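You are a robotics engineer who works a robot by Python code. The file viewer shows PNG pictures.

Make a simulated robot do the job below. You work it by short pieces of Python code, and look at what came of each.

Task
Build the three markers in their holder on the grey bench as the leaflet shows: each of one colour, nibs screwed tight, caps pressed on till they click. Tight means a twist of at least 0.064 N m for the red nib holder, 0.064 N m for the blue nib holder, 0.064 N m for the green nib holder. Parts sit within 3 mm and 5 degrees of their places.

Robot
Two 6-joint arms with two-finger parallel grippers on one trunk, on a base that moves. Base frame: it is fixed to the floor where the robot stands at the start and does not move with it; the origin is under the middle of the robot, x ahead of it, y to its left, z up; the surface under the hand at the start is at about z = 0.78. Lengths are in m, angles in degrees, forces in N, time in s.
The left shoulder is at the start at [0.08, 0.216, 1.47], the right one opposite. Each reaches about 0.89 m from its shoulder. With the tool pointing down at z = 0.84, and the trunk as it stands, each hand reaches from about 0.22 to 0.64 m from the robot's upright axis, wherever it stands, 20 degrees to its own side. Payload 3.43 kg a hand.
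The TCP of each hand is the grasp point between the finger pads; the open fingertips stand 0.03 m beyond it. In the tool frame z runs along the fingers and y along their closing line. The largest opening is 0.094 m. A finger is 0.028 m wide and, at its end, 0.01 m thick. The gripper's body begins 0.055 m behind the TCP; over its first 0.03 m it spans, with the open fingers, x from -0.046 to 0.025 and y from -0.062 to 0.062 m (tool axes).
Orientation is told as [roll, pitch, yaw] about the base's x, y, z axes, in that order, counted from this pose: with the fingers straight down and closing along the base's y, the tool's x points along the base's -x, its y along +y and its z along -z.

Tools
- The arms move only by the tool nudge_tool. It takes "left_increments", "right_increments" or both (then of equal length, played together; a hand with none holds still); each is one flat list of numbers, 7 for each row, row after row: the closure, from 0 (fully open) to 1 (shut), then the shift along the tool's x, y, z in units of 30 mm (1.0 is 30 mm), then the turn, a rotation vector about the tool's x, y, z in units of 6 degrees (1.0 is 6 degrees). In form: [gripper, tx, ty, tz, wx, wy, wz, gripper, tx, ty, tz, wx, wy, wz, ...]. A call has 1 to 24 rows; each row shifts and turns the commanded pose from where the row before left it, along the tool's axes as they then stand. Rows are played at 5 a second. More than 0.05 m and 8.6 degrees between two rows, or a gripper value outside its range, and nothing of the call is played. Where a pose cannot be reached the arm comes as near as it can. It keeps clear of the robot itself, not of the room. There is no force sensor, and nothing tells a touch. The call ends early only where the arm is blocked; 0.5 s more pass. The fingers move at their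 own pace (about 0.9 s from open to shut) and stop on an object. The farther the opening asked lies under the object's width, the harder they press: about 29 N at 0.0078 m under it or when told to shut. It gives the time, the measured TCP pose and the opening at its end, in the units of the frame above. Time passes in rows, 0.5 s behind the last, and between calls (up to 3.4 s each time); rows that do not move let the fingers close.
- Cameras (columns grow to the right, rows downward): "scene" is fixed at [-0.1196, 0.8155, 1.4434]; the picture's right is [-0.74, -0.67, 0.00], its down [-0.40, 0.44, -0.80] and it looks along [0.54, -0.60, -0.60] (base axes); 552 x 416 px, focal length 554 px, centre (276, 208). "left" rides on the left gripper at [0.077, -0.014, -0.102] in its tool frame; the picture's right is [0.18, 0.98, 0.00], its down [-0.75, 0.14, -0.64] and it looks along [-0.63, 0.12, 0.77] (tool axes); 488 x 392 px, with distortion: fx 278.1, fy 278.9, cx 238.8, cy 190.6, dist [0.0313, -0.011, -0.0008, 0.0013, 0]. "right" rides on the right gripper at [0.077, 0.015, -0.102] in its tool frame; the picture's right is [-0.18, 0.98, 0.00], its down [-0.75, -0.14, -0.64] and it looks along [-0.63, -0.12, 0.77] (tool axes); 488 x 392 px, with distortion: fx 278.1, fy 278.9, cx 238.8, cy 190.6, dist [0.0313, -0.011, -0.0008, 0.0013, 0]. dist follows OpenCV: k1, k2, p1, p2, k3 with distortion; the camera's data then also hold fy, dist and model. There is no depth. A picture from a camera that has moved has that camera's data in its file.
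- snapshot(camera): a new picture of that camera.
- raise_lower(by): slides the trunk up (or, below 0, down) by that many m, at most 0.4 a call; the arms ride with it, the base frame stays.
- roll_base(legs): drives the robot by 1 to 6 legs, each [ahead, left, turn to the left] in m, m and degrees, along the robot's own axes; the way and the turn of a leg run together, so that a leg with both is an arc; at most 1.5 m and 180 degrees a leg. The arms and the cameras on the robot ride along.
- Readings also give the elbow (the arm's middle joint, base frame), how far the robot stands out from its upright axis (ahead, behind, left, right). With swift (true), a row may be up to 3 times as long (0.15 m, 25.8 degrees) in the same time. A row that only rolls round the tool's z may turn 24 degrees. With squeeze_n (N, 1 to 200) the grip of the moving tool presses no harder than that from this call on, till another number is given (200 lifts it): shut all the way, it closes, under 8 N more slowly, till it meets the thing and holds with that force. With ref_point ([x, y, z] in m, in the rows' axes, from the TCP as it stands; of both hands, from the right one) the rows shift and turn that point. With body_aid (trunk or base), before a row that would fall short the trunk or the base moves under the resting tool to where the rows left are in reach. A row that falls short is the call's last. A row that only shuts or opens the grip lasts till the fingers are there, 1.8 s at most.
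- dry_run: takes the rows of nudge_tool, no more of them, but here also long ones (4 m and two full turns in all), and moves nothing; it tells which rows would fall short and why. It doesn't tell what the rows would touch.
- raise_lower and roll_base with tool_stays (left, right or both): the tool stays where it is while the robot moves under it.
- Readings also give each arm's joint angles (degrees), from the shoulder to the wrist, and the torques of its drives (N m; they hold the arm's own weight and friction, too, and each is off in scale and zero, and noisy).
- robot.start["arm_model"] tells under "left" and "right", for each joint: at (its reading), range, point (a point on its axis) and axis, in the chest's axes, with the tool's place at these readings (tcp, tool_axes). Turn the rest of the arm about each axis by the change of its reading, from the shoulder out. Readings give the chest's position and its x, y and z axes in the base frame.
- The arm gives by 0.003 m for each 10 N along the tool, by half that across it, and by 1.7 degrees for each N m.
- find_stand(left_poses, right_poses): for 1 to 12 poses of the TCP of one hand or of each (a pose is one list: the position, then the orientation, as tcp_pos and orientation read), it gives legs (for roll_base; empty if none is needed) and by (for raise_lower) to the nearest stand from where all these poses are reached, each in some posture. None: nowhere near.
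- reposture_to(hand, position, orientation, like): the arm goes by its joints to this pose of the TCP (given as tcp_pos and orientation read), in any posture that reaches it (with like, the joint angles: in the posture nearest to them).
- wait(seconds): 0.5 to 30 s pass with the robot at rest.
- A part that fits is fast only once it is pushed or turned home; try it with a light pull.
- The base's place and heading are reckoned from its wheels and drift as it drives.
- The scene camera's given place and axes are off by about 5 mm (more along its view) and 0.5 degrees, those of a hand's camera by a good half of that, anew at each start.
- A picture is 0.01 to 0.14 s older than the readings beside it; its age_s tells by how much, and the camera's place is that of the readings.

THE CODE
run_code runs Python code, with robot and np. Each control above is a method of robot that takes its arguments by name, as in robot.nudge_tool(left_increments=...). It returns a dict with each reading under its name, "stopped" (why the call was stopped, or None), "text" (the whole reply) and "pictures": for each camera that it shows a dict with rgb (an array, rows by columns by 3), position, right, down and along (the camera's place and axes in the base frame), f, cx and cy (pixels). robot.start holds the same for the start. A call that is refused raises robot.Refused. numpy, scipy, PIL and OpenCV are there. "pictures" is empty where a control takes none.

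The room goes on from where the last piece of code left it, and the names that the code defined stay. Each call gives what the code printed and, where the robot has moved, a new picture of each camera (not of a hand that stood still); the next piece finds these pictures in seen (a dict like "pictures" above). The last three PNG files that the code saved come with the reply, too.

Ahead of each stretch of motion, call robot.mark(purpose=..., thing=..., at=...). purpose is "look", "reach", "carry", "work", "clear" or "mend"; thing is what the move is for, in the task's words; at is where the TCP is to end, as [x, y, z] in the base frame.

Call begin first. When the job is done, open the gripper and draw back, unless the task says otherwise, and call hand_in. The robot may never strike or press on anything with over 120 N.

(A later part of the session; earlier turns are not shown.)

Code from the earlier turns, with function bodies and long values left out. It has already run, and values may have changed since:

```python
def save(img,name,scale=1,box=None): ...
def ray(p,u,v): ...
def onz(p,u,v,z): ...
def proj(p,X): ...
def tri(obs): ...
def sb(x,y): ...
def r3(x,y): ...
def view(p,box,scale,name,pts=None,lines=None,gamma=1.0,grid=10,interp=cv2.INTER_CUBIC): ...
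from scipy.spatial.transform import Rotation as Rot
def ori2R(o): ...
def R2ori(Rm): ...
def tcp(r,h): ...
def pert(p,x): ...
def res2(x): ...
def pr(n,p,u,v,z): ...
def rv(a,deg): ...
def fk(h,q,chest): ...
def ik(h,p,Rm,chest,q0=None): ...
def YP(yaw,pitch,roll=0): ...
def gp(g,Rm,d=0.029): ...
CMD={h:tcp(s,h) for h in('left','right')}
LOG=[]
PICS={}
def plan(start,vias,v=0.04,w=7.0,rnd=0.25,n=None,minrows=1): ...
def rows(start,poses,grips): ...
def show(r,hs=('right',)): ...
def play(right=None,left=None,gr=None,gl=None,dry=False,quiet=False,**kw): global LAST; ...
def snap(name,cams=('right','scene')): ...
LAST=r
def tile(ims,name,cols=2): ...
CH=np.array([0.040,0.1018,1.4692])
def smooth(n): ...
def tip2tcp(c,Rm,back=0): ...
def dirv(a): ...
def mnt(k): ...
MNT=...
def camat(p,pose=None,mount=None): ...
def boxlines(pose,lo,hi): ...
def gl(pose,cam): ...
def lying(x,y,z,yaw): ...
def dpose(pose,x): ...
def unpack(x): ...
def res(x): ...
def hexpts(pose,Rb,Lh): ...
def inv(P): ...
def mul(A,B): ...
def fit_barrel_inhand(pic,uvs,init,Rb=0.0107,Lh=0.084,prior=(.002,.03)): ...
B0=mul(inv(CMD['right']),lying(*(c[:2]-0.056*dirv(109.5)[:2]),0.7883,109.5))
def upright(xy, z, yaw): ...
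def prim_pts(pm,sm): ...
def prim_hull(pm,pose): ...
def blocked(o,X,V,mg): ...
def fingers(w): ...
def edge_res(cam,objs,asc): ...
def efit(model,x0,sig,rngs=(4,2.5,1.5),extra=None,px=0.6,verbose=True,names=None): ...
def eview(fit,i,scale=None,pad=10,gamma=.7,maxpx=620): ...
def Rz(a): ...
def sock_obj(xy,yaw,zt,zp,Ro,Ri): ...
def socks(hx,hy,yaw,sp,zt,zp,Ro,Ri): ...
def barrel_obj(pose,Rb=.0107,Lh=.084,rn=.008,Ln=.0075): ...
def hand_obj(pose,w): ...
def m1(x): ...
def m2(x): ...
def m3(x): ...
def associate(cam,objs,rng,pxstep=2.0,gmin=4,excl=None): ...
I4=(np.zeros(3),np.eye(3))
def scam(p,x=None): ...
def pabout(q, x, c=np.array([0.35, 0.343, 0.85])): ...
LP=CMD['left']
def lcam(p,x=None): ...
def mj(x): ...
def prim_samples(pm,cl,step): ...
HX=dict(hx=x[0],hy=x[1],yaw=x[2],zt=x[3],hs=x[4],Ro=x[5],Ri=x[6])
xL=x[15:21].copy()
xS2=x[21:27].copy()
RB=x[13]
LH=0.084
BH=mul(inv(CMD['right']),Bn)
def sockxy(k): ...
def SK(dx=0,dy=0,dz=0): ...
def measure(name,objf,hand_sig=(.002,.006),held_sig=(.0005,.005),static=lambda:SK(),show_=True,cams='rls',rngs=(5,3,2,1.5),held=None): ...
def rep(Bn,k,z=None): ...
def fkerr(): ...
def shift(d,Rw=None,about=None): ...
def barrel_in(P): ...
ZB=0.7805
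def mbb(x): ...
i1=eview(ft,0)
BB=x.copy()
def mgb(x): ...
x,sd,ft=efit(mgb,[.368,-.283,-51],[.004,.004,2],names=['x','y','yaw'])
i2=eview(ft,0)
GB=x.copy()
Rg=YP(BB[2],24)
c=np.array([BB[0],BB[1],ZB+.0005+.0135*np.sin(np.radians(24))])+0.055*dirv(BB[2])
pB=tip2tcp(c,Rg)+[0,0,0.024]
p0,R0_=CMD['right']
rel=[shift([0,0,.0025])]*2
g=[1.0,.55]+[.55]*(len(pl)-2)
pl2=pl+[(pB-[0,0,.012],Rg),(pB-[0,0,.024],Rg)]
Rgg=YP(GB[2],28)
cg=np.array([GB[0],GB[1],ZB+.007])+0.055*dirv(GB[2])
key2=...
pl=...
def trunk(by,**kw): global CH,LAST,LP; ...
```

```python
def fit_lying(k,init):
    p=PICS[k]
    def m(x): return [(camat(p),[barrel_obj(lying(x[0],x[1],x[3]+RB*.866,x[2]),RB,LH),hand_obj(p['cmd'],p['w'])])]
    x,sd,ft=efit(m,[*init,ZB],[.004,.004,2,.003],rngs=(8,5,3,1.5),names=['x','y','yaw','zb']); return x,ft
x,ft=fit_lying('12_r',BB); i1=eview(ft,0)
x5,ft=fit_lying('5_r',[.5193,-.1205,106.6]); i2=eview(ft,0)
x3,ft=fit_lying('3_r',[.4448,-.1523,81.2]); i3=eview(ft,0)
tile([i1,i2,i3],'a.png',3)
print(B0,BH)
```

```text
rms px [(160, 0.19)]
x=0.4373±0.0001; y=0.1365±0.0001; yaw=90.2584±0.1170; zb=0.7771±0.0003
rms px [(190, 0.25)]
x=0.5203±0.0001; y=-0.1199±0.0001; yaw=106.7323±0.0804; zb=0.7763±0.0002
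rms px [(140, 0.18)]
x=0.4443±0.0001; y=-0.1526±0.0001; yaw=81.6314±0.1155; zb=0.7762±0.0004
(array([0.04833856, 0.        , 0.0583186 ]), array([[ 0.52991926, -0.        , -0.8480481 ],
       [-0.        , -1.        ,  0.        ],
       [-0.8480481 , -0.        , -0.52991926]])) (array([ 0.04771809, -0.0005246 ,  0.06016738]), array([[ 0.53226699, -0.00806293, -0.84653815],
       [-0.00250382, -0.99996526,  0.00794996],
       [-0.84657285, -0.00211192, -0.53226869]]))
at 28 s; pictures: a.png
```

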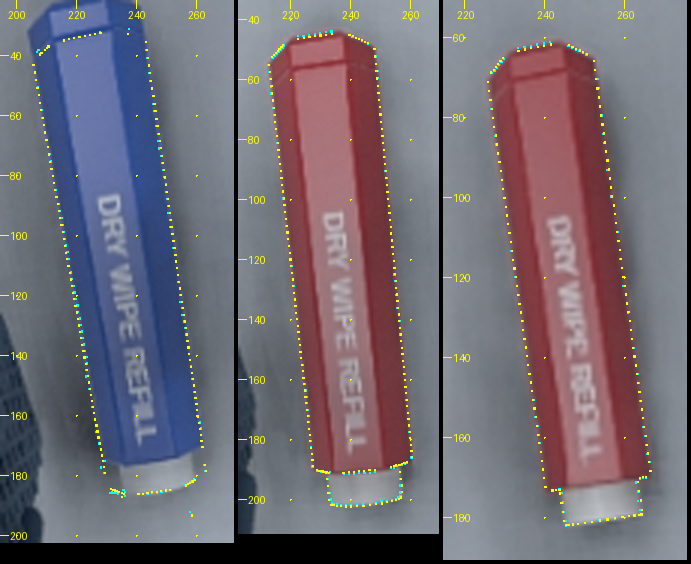

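```python
x,ft=fit_lying('12_r',[.4373,.1312,90.3]); i1=eview(ft,0)
assert abs(x[1]-.1315)<.002 and abs(x[3]-.7768)<.002
th=24; Rg=YP(x[2],th); c=np.array([x[0],x[1],x[3]+.002+.0135*np.sin(np.radians(th))])+0.056*dirv(x[2])
pG=tip2tcp(c,Rg); print(pG,CMD['right'][0]); Bly=lying(x[0],x[1],x[3]+RB*.866,x[2])
pl=plan(CMD['right'],[(pG,Rg)],v=0.012,minrows=3)
r=play(right=pl,dry=True)
if 'short' not in r['text']:
    robot.mark(purpose='reach',thing='blue barrel',at=list(pG))
    r=play(right=pl+[pl[-1]]*2,gr=[0.55]*(len(pl)+1)+[1.0])
    snap('13',('right','left','scene'))
    B0=mul(inv(CMD['right']),Bly)
    def inhand_barrel(k,B0):
        p=PICS[k]
        def mb(x): return [(camat(p,I4),[barrel_obj(dpose(B0,x[:6]),RB,LH),hand_obj(I4,p['w'])])]
        x,sd,ft=efit(mb,[0]*6,[.0015]*3+[.01]*3,names='x y z rx ry rz'.split()); return dpose(B0,x),ft
    BH,ft=inhand_barrel('13_r',B0); tile([i1,eview(ft,0)],'a.png')
```

```text
rms px [(198, 0.27)]
x=0.4375±0.0001; y=0.1304±0.0001; yaw=90.3478±0.0902; zb=0.7756±0.0002
[0.4370752  0.19858229 0.81052892] [0.43465679 0.20442184 0.83789731]
DRY 4 every row is in reach
right t 30.3 pos [0.4354 0.198  0.8139] ori [0.0, 24.0, 90.5] w 0.0209 err mm [-1.7 -0.6  3.4] deg [0.   0.   0.15]
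   q [-51.7, 34.6, 0.0, 30.2, -14.9, -84.1, -34.9] tq [-0.04, 11.81, 0.67, 3.69, 0.08, -0.22, -0.05] chest [0.0398, 0.0992, 1.4464] stopped None
rms px [(145, 0.33)]
x=0.0007±0.0001; y=-0.0000±0.0001; z=0.0006±0.0004; rx=-0.0003±0.0089; ry=0.0170±0.0083; rz=0.0042±0.0043
at 30 s; pictures: scene, right, a.png
```

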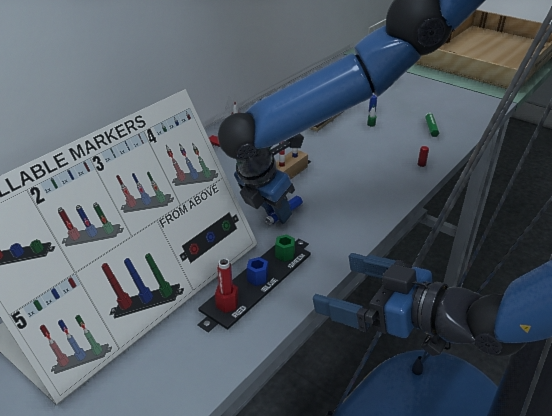

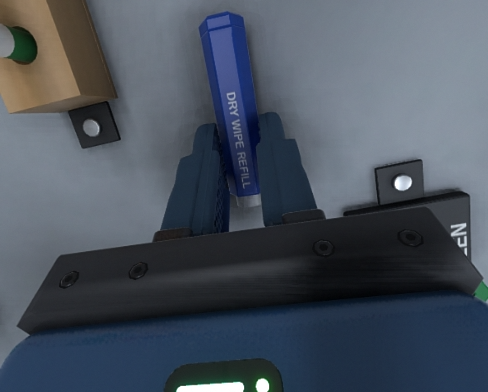

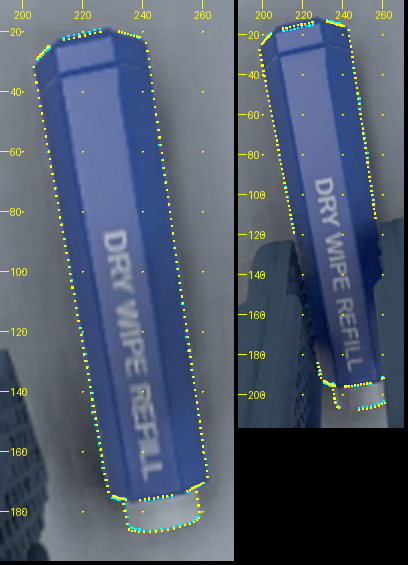

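```python
T=mul(upright(sockxy('b'),HX['zt']+0.005,93.5),inv(BH)); print(T[0],R2ori(T[1]))
p0=CMD['right'][0]
pl=plan(CMD['right'],[(p0+[-0.012,0.0,0.065],YP(90.5,12)),(T[0]+[0.012,-0.028,0.028],YP(93,-55)),T],v=.035,w=7.5)
for p_,R_ in pl: print(p_.round(3),R2ori(R_).round(0),mul((p_,R_),BH)[0].round(3),(p_+R_@MNT['right'][0]).round(3))
r=play(right=pl,dry=True)
if 'short' not in r['text']:
    robot.mark(purpose='carry',thing='blue barrel',at=list(T[0]-[0,0,.037]))
    r=play(right=pl)
    snap('14',('right','left','scene'))
```

```text
[0.34834197 0.32308039 0.89253141] [ -0.5871585  -66.97352753  94.11886002]
[0.435 0.199 0.823] [ 0. 22. 90.] [0.435 0.131 0.794] [0.423 0.167 0.945]
[0.43  0.199 0.847] [ 0. 17. 90.] [0.431 0.133 0.814] [0.418 0.157 0.966]
[0.424 0.202 0.871] [ 0. 11. 91.] [0.425 0.14  0.83 ] [0.412 0.148 0.985]
[0.417 0.21  0.881] [ 0.  4. 91.] [0.418 0.154 0.833] [0.406 0.143 0.987]
[0.411 0.22  0.886] [ 0. -3. 91.] [0.411 0.17  0.831] [0.4   0.14  0.983]
[0.404 0.23  0.89 ] [  0. -10.  91.] [0.405 0.187 0.83 ] [0.394 0.139 0.978]
[0.397 0.24  0.895] [  0. -17.  91.] [0.398 0.205 0.83 ] [0.388 0.139 0.971]
[0.39 0.25 0.9 ] [  0. -24.  92.] [0.391 0.223 0.831] [0.382 0.141 0.962]
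[0.384 0.26  0.904] [  0. -31.  92.] [0.384 0.242 0.833] [0.376 0.144 0.953]
[0.377 0.27  0.909] [  0. -38.  92.] [0.377 0.261 0.836] [0.37  0.149 0.944]
[0.37  0.281 0.914] [  0. -45.  92.] [0.37 0.28 0.84] [0.364 0.156 0.933]
[0.363 0.291 0.917] [  0. -52.  93.] [0.363 0.299 0.844] [0.357 0.165 0.922]
[0.356 0.304 0.911] [ -0. -59.  93.] [0.356 0.321 0.839] [0.351 0.178 0.9  ]
[0.351 0.317 0.899] [ -0. -64.  94.] [0.35  0.341 0.829] [0.346 0.192 0.876]
[0.348 0.323 0.893] [ -1. -67.  94.] [0.347 0.35  0.824] [0.344 0.2   0.864]
DRY 15 every row is in reach
right t 33.8 pos [0.3464 0.3205 0.8943] ori [-0.5, -67.1, 93.9] w 0.0209 err mm [-1.9 -2.6  1.8] deg [ 0.12  0.04 -0.14]
   q [-46.1, 1.2, 0.0, 75.1, 71.3, -45.8, -87.2] tq [0.96, 7.49, 0.68, 5.72, 0.66, 0.19, -0.03] chest [0.0399, 0.0993, 1.4464] stopped None
at 34 s; pictures: scene, right
```

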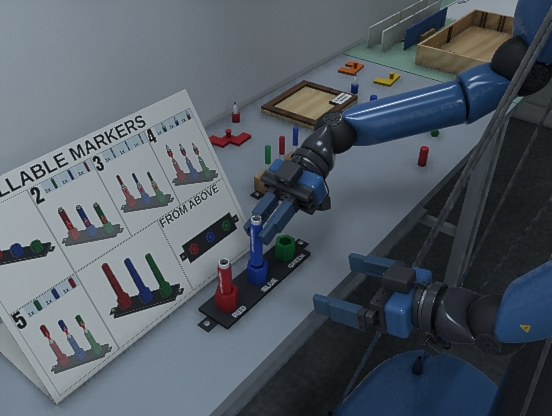

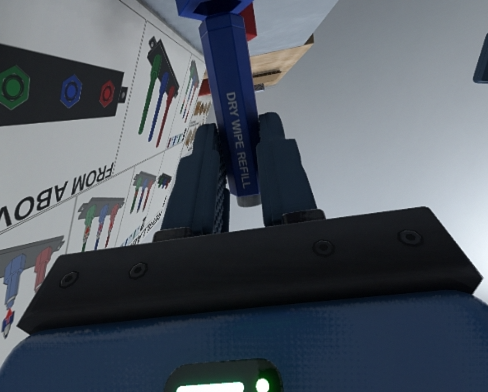

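```python
ZF=HX['zt']-HX['hs']
def placed(k,dx=0,dy=0,dz=0,rx=0,ry=0):
    P=upright(sockxy(k)+[dx,dy],ZF+dz,93.5); return barrel_in((P[0],Rot.from_rotvec([rx,ry,0]).as_matrix()@P[1]))
def reg_left(k,objs,sig=(.002,.003)):
    def m(x): return [(lcam(PICS[k],xL+x),objs)]
    x,sd,ft=efit(m,np.zeros(6),[sig[0]]*3+[sig[1]]*3,names='x y z rx ry rz'.split()); return xL+x,ft
xL,ft=reg_left('12_l',SK()+[dict(placed('r'),occ=True)])
def m(x): 
    ob=SK()+[placed('r',*x)]; return [(lcam(PICS['12_l'],xL),ob),(scam(PICS['12_s'],xS2),ob)]
x,sd,ft=efit(m,np.zeros(5),[.001,.001,.002,.02,.02],names='dx dy dz rx ry'.split()); PL={'r':x}
tile([eview(ft,0),eview(ft,1)],'b.png')
static=lambda:SK()+[dict(placed(k,*v),occ=True) for k,v in PL.items()]
hp,Bn,x=measure('14',lambda P:barrel_obj(P,RB,LH),static=static,held_sig=(.001,.015)); rep(Bn,'b')
```

```text
rms px [(200, 0.26)]
x=0.0016±0.0003; y=0.0004±0.0001; z=0.0008±0.0001; rx=0.0010±0.0009; ry=0.0000±0.0028; rz=0.0012±0.0026
rms px [(272, 0.28), (266, 0.35)]
dx=-0.0012±0.0006; dy=-0.0002±0.0004; dz=-0.0000±0.0002; rx=-0.0079±0.0058; ry=0.0123±0.0088
rms px [(243, 0.3), (297, 0.28), (256, 0.3)]
hand d [-0.44  1.16  0.27] [0.58 0.06 0.18] held d [ 0.31 -0.1   0.5 ] [ 0.12 -0.82 -0.29] L [ 0.   0.2 -0.5] S [-0.2  0.1  0.1]
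part [0.3464 0.3522 0.824 ] off mm [-0.51  2.2   5.07] tilt deg [-0.2  -1.42]
at 34 s; pictures: b.png, a.png
```

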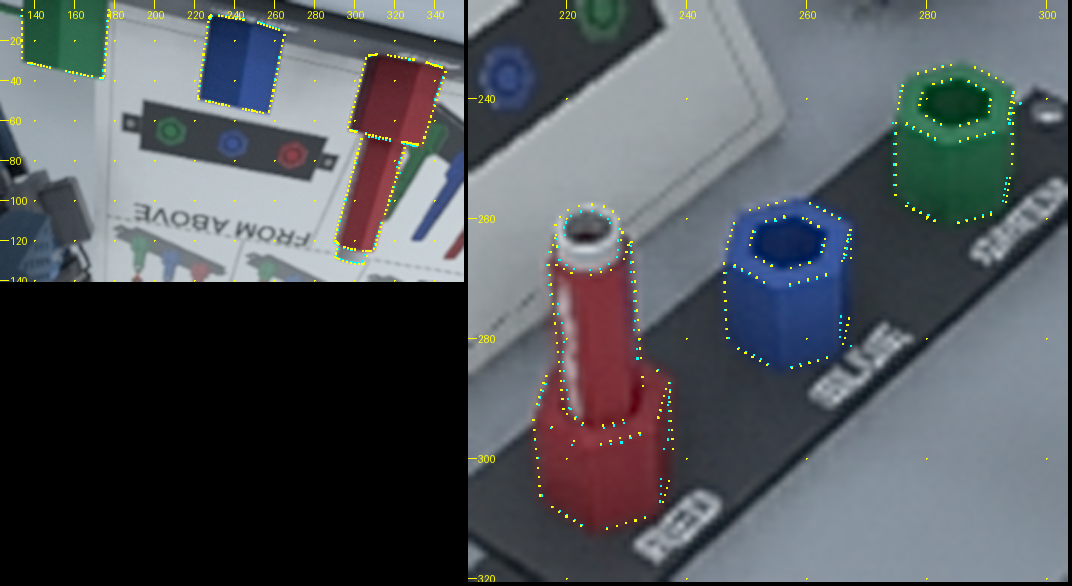

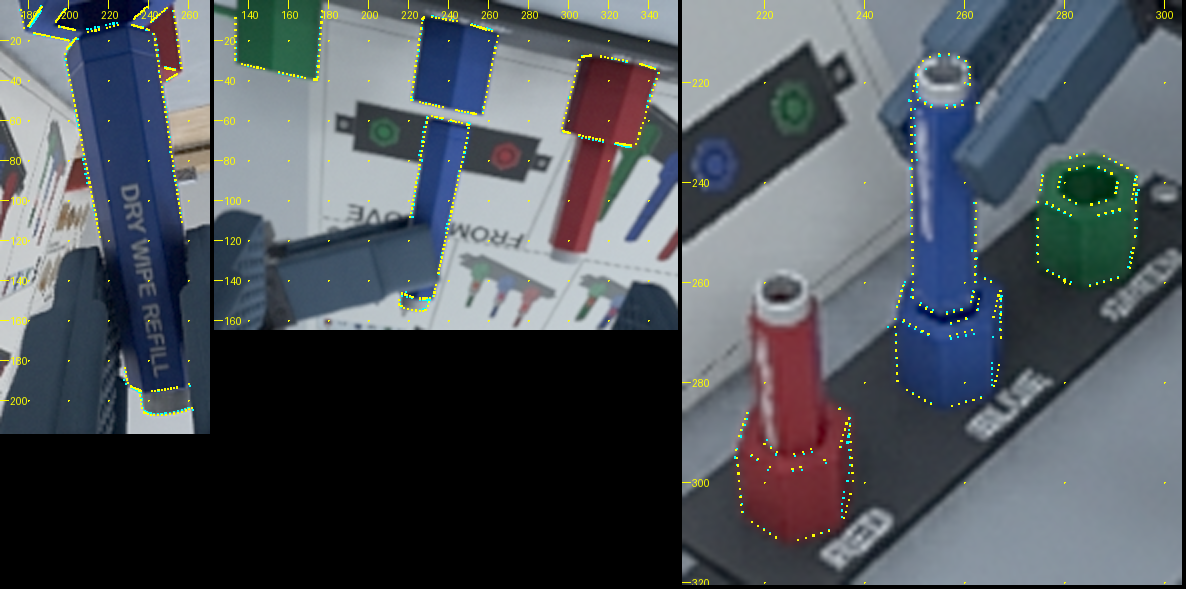

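```python
def align(Bn,target_xy,k_tilt=1.0):
    ax=Bn[1][:,2]; w=np.cross(ax,[0,0,1.])*k_tilt; Rw=Rot.from_rotvec(w).as_matrix()
    d=np.r_[np.array(target_xy)-Bn[0][:2],0]
    return lambda dz: shift(d+[0,0,dz],Rw,Bn[0])
f=align(Bn,sockxy('b'))
r=play(right=[f(-.002),f(-.003),f(-.007),f(-.011)])
snap('15',('right','left','scene'))
BH=mul(inv(hp),Bn)
hp,Bn,x=measure('15',barrel_in,static=static); rep(Bn,'b')
```

```text
right t 35.1 pos [0.3474 0.3221 0.8826] ori [-0.1, -65.7, 93.6] w 0.0209 err mm [-1.7 -0.5  0.4] deg [ 0.13 -0.09 -0.07]
   q [-46.4, 2.0, 0.0, 73.2, 70.3, -45.4, -87.1] tq [-0.04, 7.72, 0.67, 5.88, 0.67, 0.0, -0.09] chest [0.0398, 0.0991, 1.4463] stopped None
rms px [(241, 0.31), (273, 0.28), (224, 0.33)]
hand d [-0.52  2.19  0.21] [0.41 0.24 0.15] held d [ 0.21  0.03 -0.11] [ 0.03 -0.18 -0.03] L [ 0.1 -0.2 -0.5] S [0.  0.2 0.1]
part [0.3467 0.3507 0.8127] off mm [-0.3   0.64 -6.17] tilt deg [ 0.15 -0.01]
at 35 s; pictures: scene, right, a.png
```

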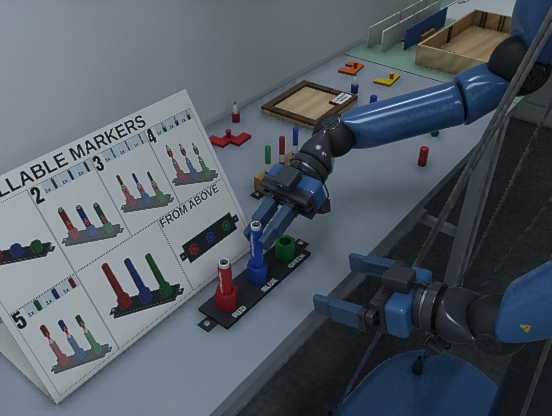

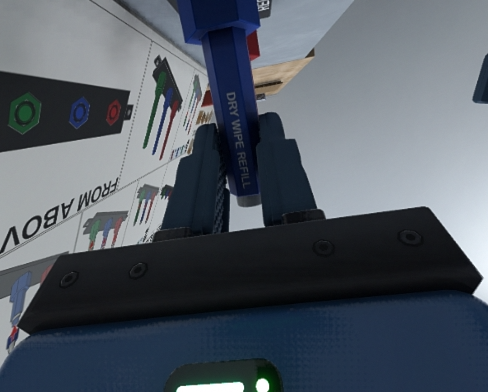

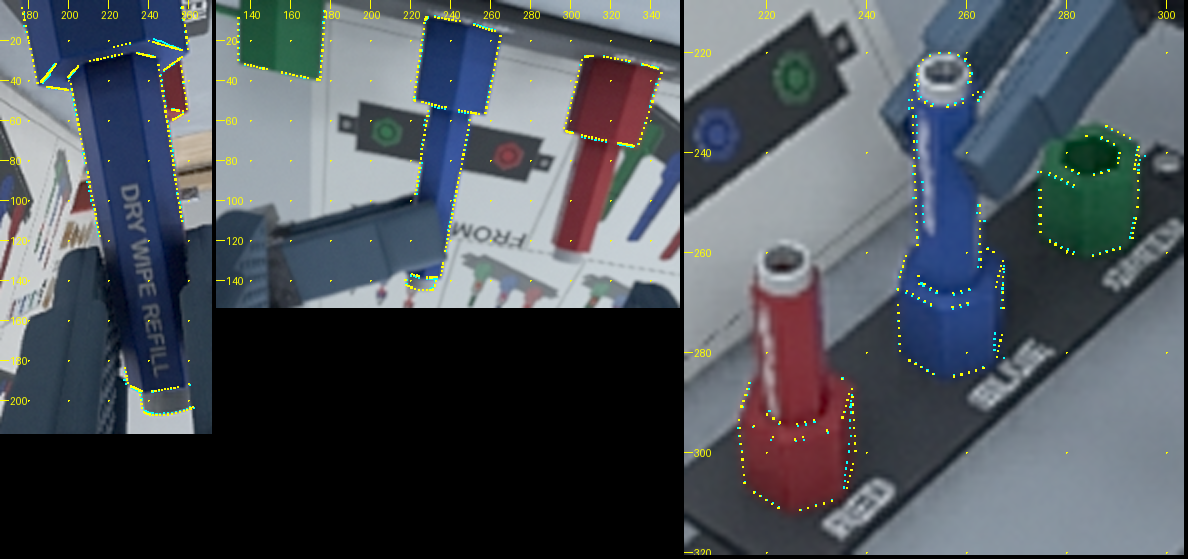

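```python
robot.mark(purpose='work',thing='blue barrel into its socket',at=list(CMD['right'][0]+[0,0,-.0275]))
r=play(right=[shift([.0002,-.0006,-d]) for d in(.006,.014,.021,.025,.0275)])
snap('16',('right','left','scene'))
hp,Bn,x=measure('16',barrel_in,static=static,held_sig=(.001,.01),cams='ls'); rep(Bn,'b')
GB=np.array([.3690,-.2885,-51.5])
Rg=YP(GB[2],28); c=np.array([GB[0],GB[1],.7785+.0135*np.sin(np.radians(28))])+0.056*dirv(GB[2]); pB=tip2tcp(c,Rg)+[0,0,.026]
p0=CMD['right'][0]; rel=[shift([0,0,.0025])]*2
pl=plan(rel[-1],[(p0+[0.003,-0.04,0.035],YP(92,-60)),(np.array([.385,.10,.93]),YP(48,-22)),(np.array([.40,-.19,.905]),YP(-15,10)),(pB,Rg)],v=.047,w=8.3)
print(len(pl))
play(right=pl,dry=True)
for p_,R_ in pl: print(p_.round(3),R2ori(R_).round(0),(p_+R_@[0,0,.03]).round(3),(p_+R_@MNT['right'][0]).round(3),ik('right',p_,R_,CH)[0].round(0))
```

```text
right t 36.2 pos [0.3477 0.3197 0.8587] ori [0.0, -65.7, 93.6] w 0.0209 err mm [-1.6 -2.3  4. ] deg [ 0.13 -0.05  0.02]
   q [-46.2, 4.0, 0.0, 65.8, 75.5, -44.0, -94.4] tq [0.58, 7.34, 0.6, 4.02, 0.2, 0.35, -0.07] chest [0.0398, 0.099, 1.4465] stopped None
rms px [(251, 0.27), (187, 0.35)]
hand d [-1.88  2.03  1.87] [0.22 0.31 0.11] held d [-0.64  0.44  0.3 ] [-0.49 -0.38  0.47] L [-0.1 -0.1 -0.4] S [ 0.   0.2 -0.2]
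part [0.345  0.3504 0.7874] off mm [ -1.97   0.33 -31.49] tilt deg [0.9  0.02]
23
DRY 23 every row is in reach
[0.35  0.308 0.869] [  0. -64.  93.] [0.349 0.335 0.855] [0.345 0.183 0.847] [-45.   1.   0.  73.  69. -46. -87.]
[0.353 0.282 0.887] [  1. -60.  91.] [0.352 0.307 0.872] [0.343 0.156 0.875] [-43.  -3.   0.  84.  58. -50. -76.]
[0.357 0.254 0.896] [  3. -54.  83.] [0.359 0.279 0.878] [0.335 0.13  0.895] [-41.  -7.   0.  92.  48. -52. -62.]
[0.362 0.228 0.902] [  5. -49.  76.] [0.365 0.25  0.882] [0.327 0.107 0.913] [-41. -10.   0.  98.  38. -54. -50.]
[0.367 0.202 0.908] [  5. -43.  69.] [0.372 0.222 0.886] [0.319 0.087 0.931] [-40. -12.   0. 104.  29. -58. -39.]
[0.371 0.175 0.913] [  5. -38.  63.] [0.377 0.192 0.889] [0.313 0.069 0.949] [-39. -14.   0. 109.  21. -63. -30.]
[0.376 0.147 0.918] [  4. -32.  57.] [0.382 0.162 0.892] [0.308 0.051 0.964] [-37. -15.   0. 112.  16. -69. -23.]
[0.379 0.119 0.921] [  4. -27.  51.] [0.387 0.131 0.894] [0.304 0.034 0.977] [-35. -15.   0. 115.  12. -74. -17.]
[0.383 0.089 0.923] [  4. -23.  45.] [0.39  0.098 0.895] [0.302 0.017 0.988] [-32. -16.   0. 117.   9. -80. -13.]
[0.386 0.058 0.923] [  4. -18.  38.] [0.392 0.065 0.895] [ 0.301 -0.001  0.997] [-28. -16.   0. 118.   7. -85. -10.]
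[0.388 0.025 0.923] [  4. -14.  31.] [0.394 0.031 0.894] [ 0.302 -0.02   1.003] [-23. -16.   0. 119.   6. -89.  -8.]
[ 0.391 -0.008  0.921] [  4. -10.  24.] [ 0.395 -0.004  0.891] [ 0.305 -0.041  1.008] [-17. -16.   0. 119.   5. -93.  -6.]
[ 0.392 -0.043  0.918] [ 5. -6. 17.] [ 0.395 -0.039  0.888] [ 0.31  -0.063  1.011] [-11. -15.   0. 118.   5. -97.  -5.]
[ 0.394 -0.077  0.915] [ 4. -2.  9.] [ 0.395 -0.075  0.885] [ 0.316 -0.085  1.014] [  -4.  -13.    0.  116.    5. -101.   -4.]
[ 0.396 -0.112  0.912] [4. 2. 2.] [ 0.395 -0.11   0.882] [ 0.324 -0.108  1.016] [   2.  -11.    0.  114.    4. -105.   -3.]
[ 0.398 -0.146  0.907] [ 3.  5. -5.] [ 0.395 -0.144  0.877] [ 0.334 -0.132  1.016] [   8.   -9.    0.  111.    3. -108.   -2.]
[ 0.4   -0.179  0.901] [  2.   9. -13.] [ 0.396 -0.177  0.871] [ 0.346 -0.158  1.013] [  14.   -6.    0.  106.    2. -110.   -1.]
[ 0.402 -0.212  0.892] [  2.  13. -20.] [ 0.396 -0.209  0.862] [ 0.358 -0.186  1.007] [  20.   -2.    0.  100.    2. -111.    0.]
[ 0.405 -0.244  0.88 ] [  2.  16. -27.] [ 0.397 -0.239  0.852] [ 0.371 -0.216  0.999] [  26.    2.    0.   93.    2. -112.    2.]
[ 0.407 -0.276  0.867] [  2.  20. -35.] [ 0.399 -0.269  0.839] [ 0.384 -0.248  0.988] [  31.    7.    0.   84.    3. -111.    5.]
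[ 0.41  -0.307  0.853] [  1.  24. -42.] [ 0.401 -0.298  0.826] [ 0.397 -0.281  0.976] [  36.   13.    0.   73.    4. -110.    7.]
[ 0.412 -0.331  0.843] [  0.  27. -48.] [ 0.403 -0.321  0.816] [ 0.406 -0.308  0.967] [  39.   18.    0.   63.    5. -107.   10.]
[ 0.413 -0.343  0.837] [ -0.  28. -52.] [ 0.404 -0.332  0.811] [ 0.411 -0.322  0.962] [  41.   21.    0.   57.    5. -106.   11.]
at 36 s; pictures: scene, right, a.png
```

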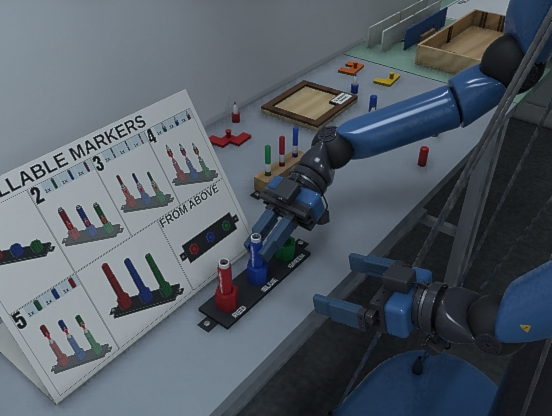

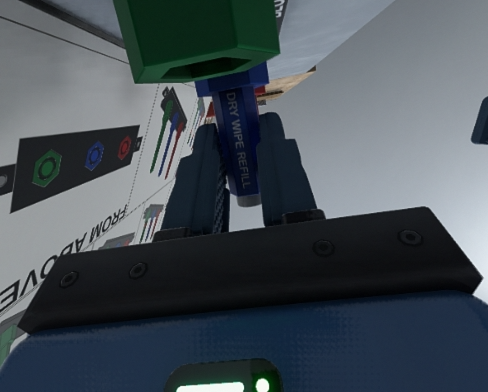

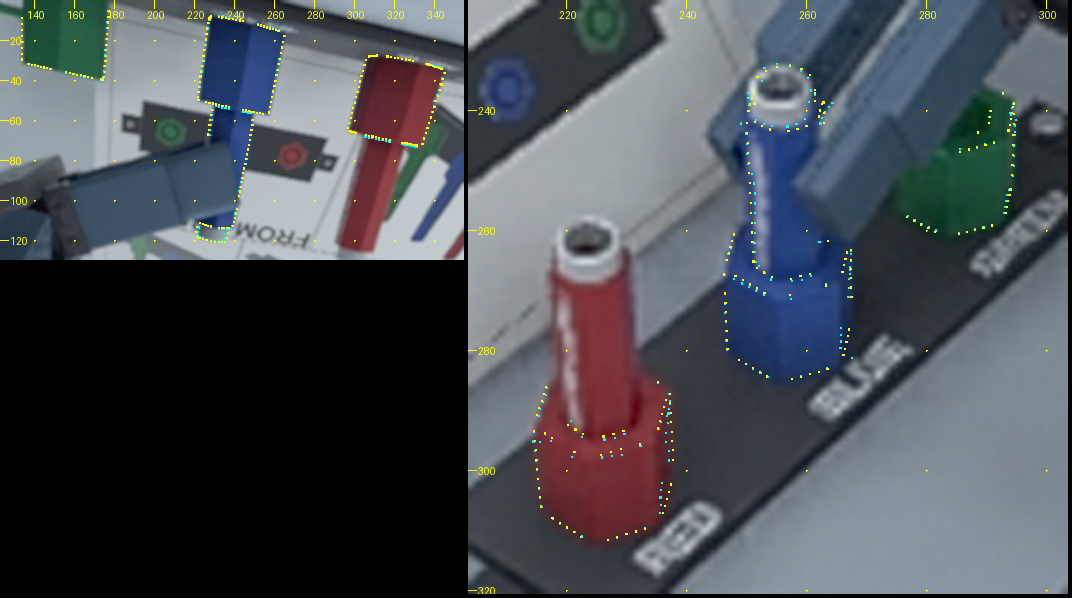

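```python
robot.mark(purpose='clear',thing='blue barrel',at=list(rel[0][0]))
r=play(right=rel,gr=[1.0,.55],quiet=True)
robot.mark(purpose='reach',thing='green barrel',at=list(pB))
r=play(right=pl)
snap('17',('right','left','scene'))
x,ft=fit_lying('17_r',GB); tile([eview(ft,0)],'a.png')
```

```text
right t 42.4 pos [ 0.4101 -0.3438  0.8376] ori [0.2, 28.2, -51.2] w 0.0418 err mm [-2.5 -0.5  0.3] deg [ 0.27 -0.01  0.21]
   q [40.8, 20.5, 0.0, 57.9, 5.2, -106.1, 10.6] tq [0.56, 10.6, 0.55, 4.68, 0.02, -0.56, -0.07] chest [0.0399, 0.0991, 1.4464] stopped None
rms px [(198, 0.27)]
x=0.3695±0.0001; y=-0.2902±0.0001; yaw=-51.5522±0.0890; zb=0.7765±0.0002
at 42 s; pictures: scene, right, a.png
```

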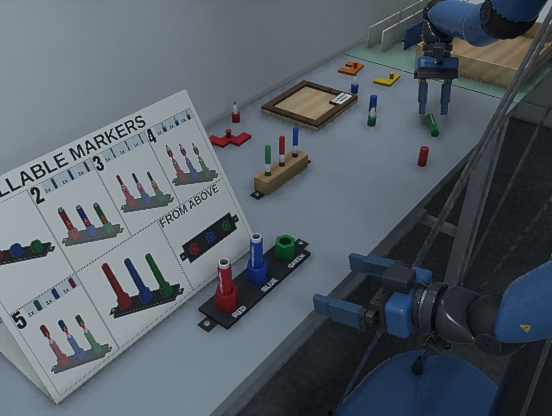

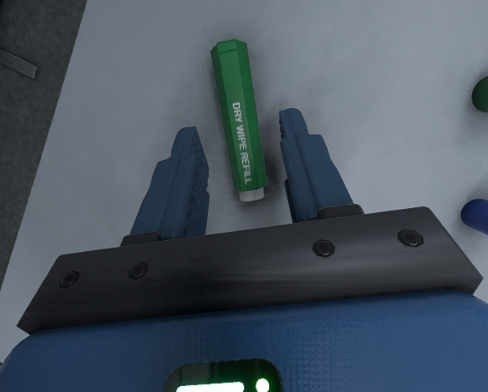

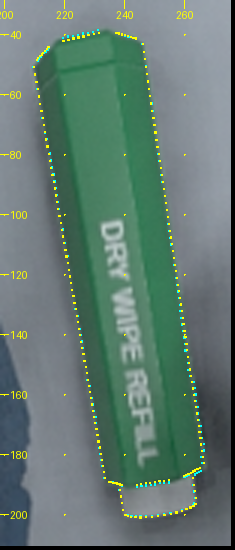

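```python
th=28; Rg=YP(x[2],th); c=np.array([x[0],x[1],x[3]+.0027+.0135*np.sin(np.radians(th))])+0.056*dirv(x[2])
pG=tip2tcp(c,Rg); Bly=lying(x[0],x[1],x[3]+RB*.866,x[2])
pl=plan(CMD['right'],[(pG,Rg)],v=0.012,minrows=3)
robot.mark(purpose='reach',thing='green barrel',at=list(pG))
r=play(right=pl+[pl[-1]]*2,gr=[0.55]*(len(pl)+1)+[1.0])
snap('18',('right','scene'))
B0=mul(inv(CMD['right']),Bly)
BH,ft=inhand_barrel('18_r',B0); tile([eview(ft,0)],'a.png')
BH=(BH[0],B0[1])
T=mul(upright(sockxy('g')+[.0005,-.002],HX['zt']+0.005,93.5),inv(BH)); print(T[0],R2ori(T[1]))
p0=CMD['right'][0]
pl=plan(CMD['right'],[(p0+[-0.008,0.025,0.06],YP(-45,21)),(np.array([.395,-.10,.925]),YP(8,-6)),(T[0]+[0.012,-0.05,0.03],YP(84,-52)),T],v=.048,w=8.4)
for p_,R_ in pl: print(p_.round(3),R2ori(R_).round(0),mul((p_,R_),BH)[0].round(3),(p_+R_@MNT['right'][0]).round(3),ik('right',p_,R_,CH)[0].round(0))
print(len(pl)); r=play(right=pl[:24],dry=True)
```

```text
right t 44.5 pos [ 0.4116 -0.3471  0.8141] ori [0.1, 28.1, -51.5] w 0.0208 err mm [-1.5 -2.   2.1] deg [ 0.13 -0.01  0.01]
   q [40.9, 22.8, 0.0, 49.5, 5.1, -100.0, 10.2] tq [0.62, 11.19, 0.56, 4.34, 0.04, -0.56, -0.03] chest [0.0399, 0.0992, 1.4464] stopped None
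rms px [(143, 0.31)]
x=-0.0007±0.0001; y=-0.0006±0.0001; z=0.0009±0.0003; rx=0.0044±0.0086; ry=-0.0021±0.0086; rz=-0.0064±0.0050
[0.35315083 0.24596683 0.89379989] [ -0.  -62.   93.5]
[ 0.411 -0.338  0.829] [  0.  26. -50.] [ 0.366 -0.286  0.799] [ 0.406 -0.313  0.953] [  40.   19.    0.   59.    4. -104.   10.]
[ 0.407 -0.323  0.86 ] [  0.  22. -46.] [ 0.36  -0.275  0.826] [ 0.394 -0.293  0.982] [  38.   13.    0.   75.    3. -110.    8.]
[ 0.404 -0.295  0.878] [  1.  18. -39.] [ 0.354 -0.254  0.839] [ 0.38  -0.263  0.998] [  34.    7.    0.   87.    3. -111.    5.]
[ 0.402 -0.264  0.886] [  2.  14. -31.] [ 0.351 -0.231  0.843] [ 0.366 -0.233  1.003] [  30.    2.    0.   94.    3. -111.    2.]
[ 0.401 -0.232  0.893] [  3.  10. -23.] [ 0.348 -0.207  0.846] [ 0.353 -0.204  1.007] [  25.   -2.    0.  101.    3. -109.   -0.]
[ 0.4   -0.201  0.901] [  3.   6. -16.] [ 0.348 -0.183  0.85 ] [ 0.341 -0.177  1.01 ] [  19.   -6.    0.  107.    3. -107.   -2.]
[ 0.398 -0.17   0.907] [ 3.  2. -9.] [ 0.348 -0.159  0.853] [ 0.33  -0.153  1.013] [  14.  -10.    0.  112.    3. -105.   -4.]
[ 0.396 -0.139  0.913] [ 4. -1. -1.] [ 0.349 -0.135  0.855] [ 0.319 -0.131  1.013] [   8.  -13.    0.  116.    4. -102.   -6.]
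[ 0.394 -0.109  0.917] [ 4. -5.  6.] [ 0.351 -0.11   0.856] [ 0.31  -0.112  1.012] [  2. -15.   0. 118.   5. -98.  -7.]
[ 0.392 -0.079  0.921] [ 5. -9. 13.] [ 0.353 -0.083  0.857] [ 0.303 -0.094  1.01 ] [ -3. -18.   0. 120.   6. -94.  -9.]
[ 0.39  -0.049  0.923] [  6. -13.  19.] [ 0.355 -0.056  0.857] [ 0.298 -0.079  1.005] [ -7. -19.   0. 121.   8. -90. -12.]
[ 0.387 -0.02   0.924] [  7. -18.  26.] [ 0.358 -0.027  0.856] [ 0.295 -0.064  0.999] [-11. -20.   0. 122.  11. -86. -15.]
[0.384 0.009 0.925] [  8. -22.  33.] [0.36  0.002 0.854] [ 0.294 -0.051  0.991] [-15. -21.   0. 121.  14. -81. -19.]
[0.381 0.038 0.924] [  9. -27.  39.] [0.362 0.033 0.852] [ 0.296 -0.036  0.982] [-18. -21.   0. 120.  18. -77. -24.]
[0.378 0.066 0.924] [  9. -32.  46.] [0.364 0.064 0.851] [ 0.3   -0.021  0.972] [-21. -21.   0. 118.  22. -73. -29.]
[0.375 0.095 0.924] [  9. -37.  53.] [0.365 0.095 0.85 ] [ 0.306 -0.004  0.962] [-24. -20.   0. 116.  27. -69. -36.]
[0.372 0.124 0.924] [  8. -41.  61.] [0.366 0.127 0.849] [0.313 0.015 0.952] [-27. -19.   0. 113.  31. -66. -43.]
[0.37  0.152 0.924] [  6. -46.  69.] [0.367 0.16  0.849] [0.323 0.036 0.942] [-29. -17.   0. 110.  37. -63. -50.]
[0.367 0.181 0.923] [  2. -50.  78.] [0.367 0.193 0.849] [0.333 0.059 0.932] [-32. -14.   0. 106.  42. -61. -59.]
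[0.361 0.211 0.914] [  1. -55.  86.] [0.363 0.229 0.842] [0.342 0.086 0.912] [-34. -11.   0.  99.  50. -59. -68.]
[0.356 0.234 0.901] [  0. -60.  91.] [0.356 0.259 0.83 ] [0.346 0.109 0.888] [-35.  -8.   0.  91.  58. -57. -78.]
[0.353 0.246 0.894] [  0. -62.  93.] [0.352 0.273 0.824] [0.348 0.121 0.876] [-36.  -6.   0.  86.  63. -57. -83.]
22
DRY 22 every row is in reach
at 45 s; pictures: scene, right, a.png
```

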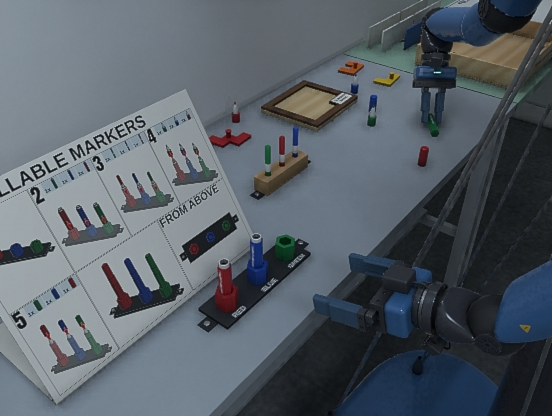

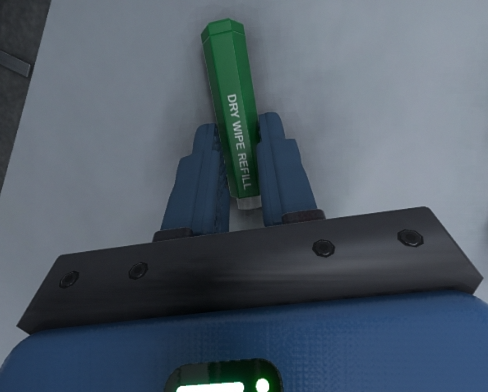

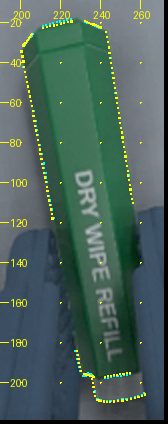

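```python
pl=plan(CMD['right'],[(p0+[-0.002,0.025,0.065],YP(-45,20)),(np.array([.412,-.10,.935]),YP(8,-7)),(T[0]+[0.012,-0.05,0.03],YP(84,-52)),T],v=.048,w=8.4)
r=play(right=pl,dry=True)
if 'short' not in r['text']:
    robot.mark(purpose='carry',thing='green barrel',at=list(T[0]-[0,0,.037]))
    r=play(right=pl)
    snap('19',('right','left','scene'))
    PL['b']=np.zeros(5)
    hp,Bn,x=measure('19',lambda P:barrel_obj(P,RB,LH),static=static,held_sig=(.001,.015)); rep(Bn,'g')
```

```text
DRY 23 every row is in reach
right t 49.6 pos [0.3523 0.2447 0.8943] ori [-0.2, -62.0, 93.8] w 0.0208 err mm [-0.9 -1.3  0.5] deg [ 0.01 -0.09  0.12]
   q [-36.4, -6.2, 0.0, 86.4, 62.8, -56.7, -83.2] tq [1.03, 5.62, 0.6, 5.52, 0.68, 0.07, -0.04] chest [0.0397, 0.0992, 1.4464] stopped None
rms px [(271, 0.36), (298, 0.28), (236, 0.34)]
hand d [0.87 1.62 0.38] [0.16 0.18 0.21] held d [0.08 0.19 0.07] [ 2.54 -0.34  0.81] L [ 0.   0.2 -0.5] S [-0.4  0.2  0.5]
part [0.3525 0.275  0.8242] off mm [ 0.86 -0.19  5.36] tilt deg [-0.28 -0.51]
at 50 s; pictures: scene, right, a.png
```

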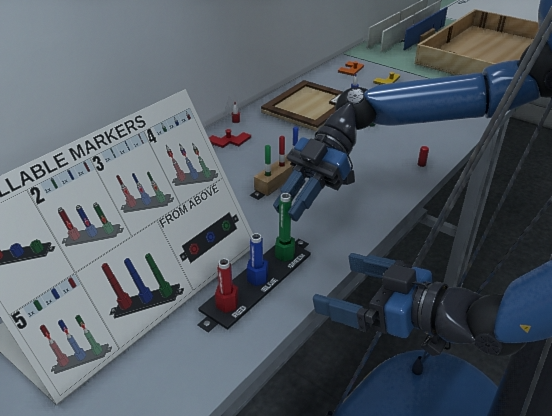

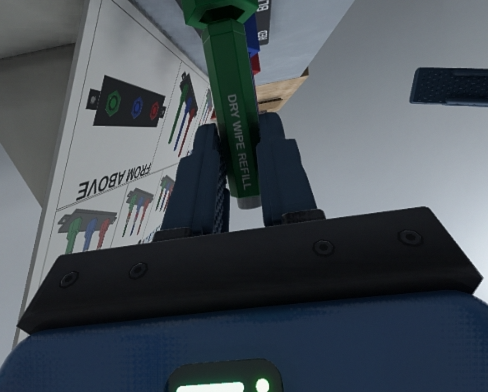

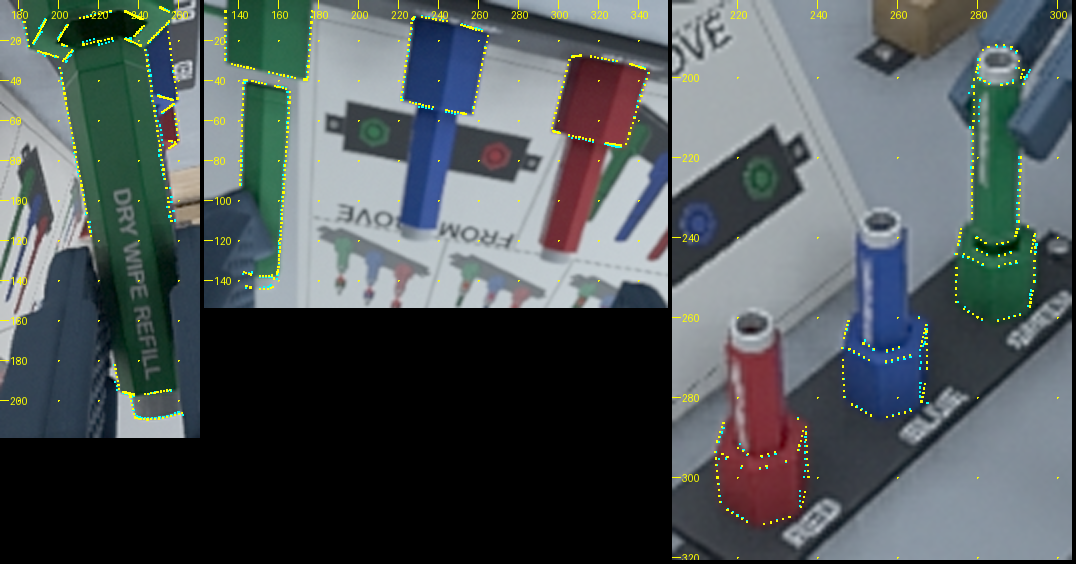

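```python
f=align(Bn,sockxy('g'),0.8)
r=play(right=[f(-.002),f(-.0035),f(-.007),f(-.0115)])
snap('20',('right','left','scene'))
BH=mul(inv(hp),Bn)
hp,Bn,x=measure('20',barrel_in,static=static); rep(Bn,'g')
dz=Bn[0][2]-HX['zt']
if dz<-0.0045 and r['right_joint torques'][3]>4.8:
    D=dz+HX['hs']+.002; e=sockxy('g')-Bn[0][:2]
    robot.mark(purpose='work',thing='green barrel into its socket',at=list(CMD['right'][0]+[0,0,-D]))
    r=play(right=[shift([e[0]*.7,e[1]*.7,-D*u]) for u in(.22,.51,.76,.91,1)])
    snap('21',('right','left','scene'))
    hp,Bn,x=measure('21',barrel_in,static=static,held_sig=(.001,.01)); rep(Bn,'g')
```

```text
right t 50.7 pos [0.3516 0.2447 0.8879] ori [0.3, -62.0, 93.2] w 0.0208 err mm [-1.  -2.   5.4] deg [ 0.4  -0.08 -0.04]
   q [-36.8, -5.9, 0.0, 84.6, 63.6, -55.7, -84.3] tq [-0.35, 3.28, 0.71, 3.12, 0.07, -0.31, 0.0] chest [0.0402, 0.0989, 1.4461] stopped None
rms px [(158, 0.37), (270, 0.29), (218, 0.33)]
hand d [ 0.25  2.89 -1.15] [0.06 0.28 0.07] held d [ 0.65  0.06 -0.46] [ 0.2  -0.38  0.03] L [-0.1 -0.5 -0.4] S [-0.3  0.1  0.2]
part [0.3509 0.2756 0.8108] off mm [-0.69  0.44 -8.05] tilt deg [-0.   -0.39]
at 51 s; pictures: scene, right, a.png
```

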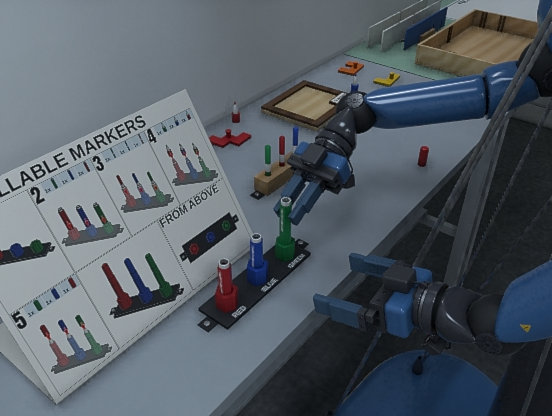

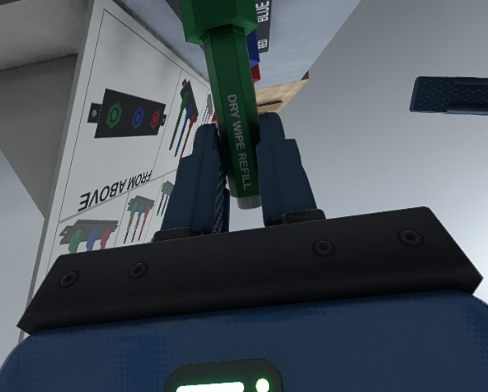

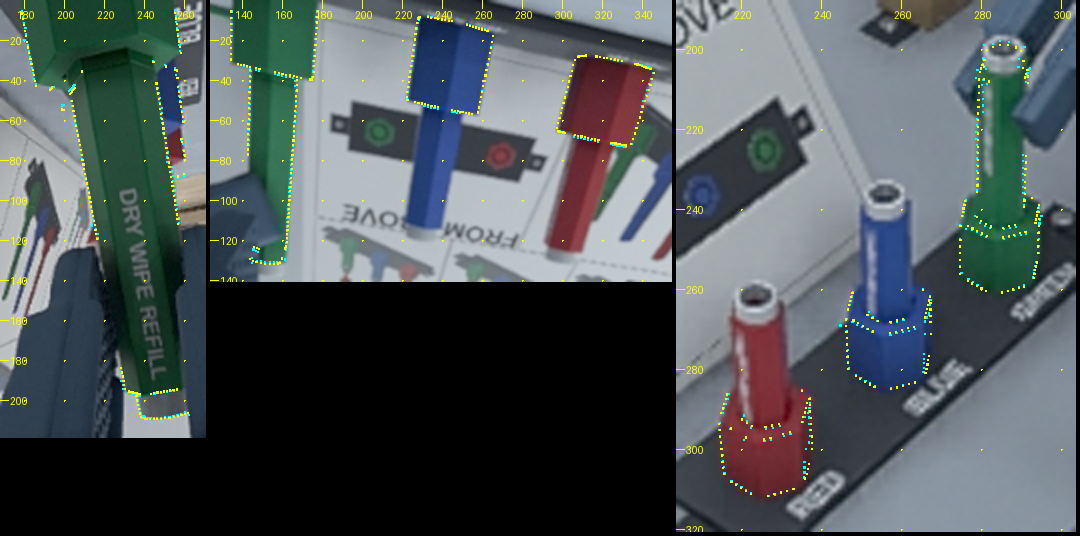

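```python
def measure(name,objf,hand_sig=(.002,.006),held_sig=(.0005,.005),static=lambda:SK(),show_=True,cams='rls',rngs=(5,3,2,1.5),held=None,init=(0,0,0),out='a.png'):
    pR,pL,pS=[PICS.get(name+'_'+c) for c in 'rls']; cmd=pR['cmd']; held=BH if held is None else held
    def m(x):
        hp=dpose(cmd,x[:6]); ob=static()+[hand_obj(hp,pR['w'])]+([objf(mul(hp,dpose(held,x[6:12])))] if objf else [])
        v=[]
        if 'r' in cams: v.append((camat(pR,hp),ob))
        if 'l' in cams: v.append((lcam(pL,xL+x[12:18]),ob+[hand_obj(LP,.094+0*pL['w']) if pL['w']>.09 else hand_obj(LP,pL['w'])]))
        if 's' in cams: v.append((scam(pS,xS2+x[18:24]),ob))
        return v
    sg=[hand_sig[0]]*3+[hand_sig[1]]*3+[held_sig[0]]*3+[held_sig[1]]*3+[.0005]*3+[.001]*3+[.001]*3+[.001]*3
    x0=np.zeros(24); x0[:3]=init
    x,sd,ft=efit(m,x0,sg,rngs=rngs)
    hp=dpose(cmd,x[:6]); Bn=mul(hp,dpose(held,x[6:12]))
    print('hand d',(x[:3]*1000).round(2),np.degrees(x[3:6]).round(2),'held d',(x[6:9]*1000).round(2),np.degrees(x[9:12]).round(2),'L',(x[12:15]*1000).round(1),'S',(x[18:21]*1000).round(1))
    if show_: tile([eview(ft,i,None,maxpx=640) for i in range(len(ft[0])) if ft[1][i]],out,3)
    return hp,Bn,x
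hp,Bn,x=measure('20',barrel_in,static=static,init=(0,.002,.0055)); rep(Bn,'g')
tile([view(PICS['20_r'],(170,0,280,70),8,None,gamma=.55),view(PICS['20_l'],(125,10,190,70),9,None,gamma=.6),view(PICS['19_r'],(170,0,280,70),8,None,gamma=.55),view(PICS['19_l'],(125,10,190,70),9,None,gamma=.6)],'b.png')
```

```text
rms px [(252, 0.32), (278, 0.27), (224, 0.33)]
hand d [0.29 2.06 3.8 ] [0.54 0.26 0.08] held d [ 0.26  0.03 -0.25] [ 0.19 -0.12  0.04] L [ 0.2 -0.5 -0.4] S [-0.3  0.1  0.3]
part [0.351  0.2758 0.8163] off mm [-0.63  0.57 -2.63] tilt deg [-0.03 -0.61]
at 51 s; pictures: a.png, b.png
```

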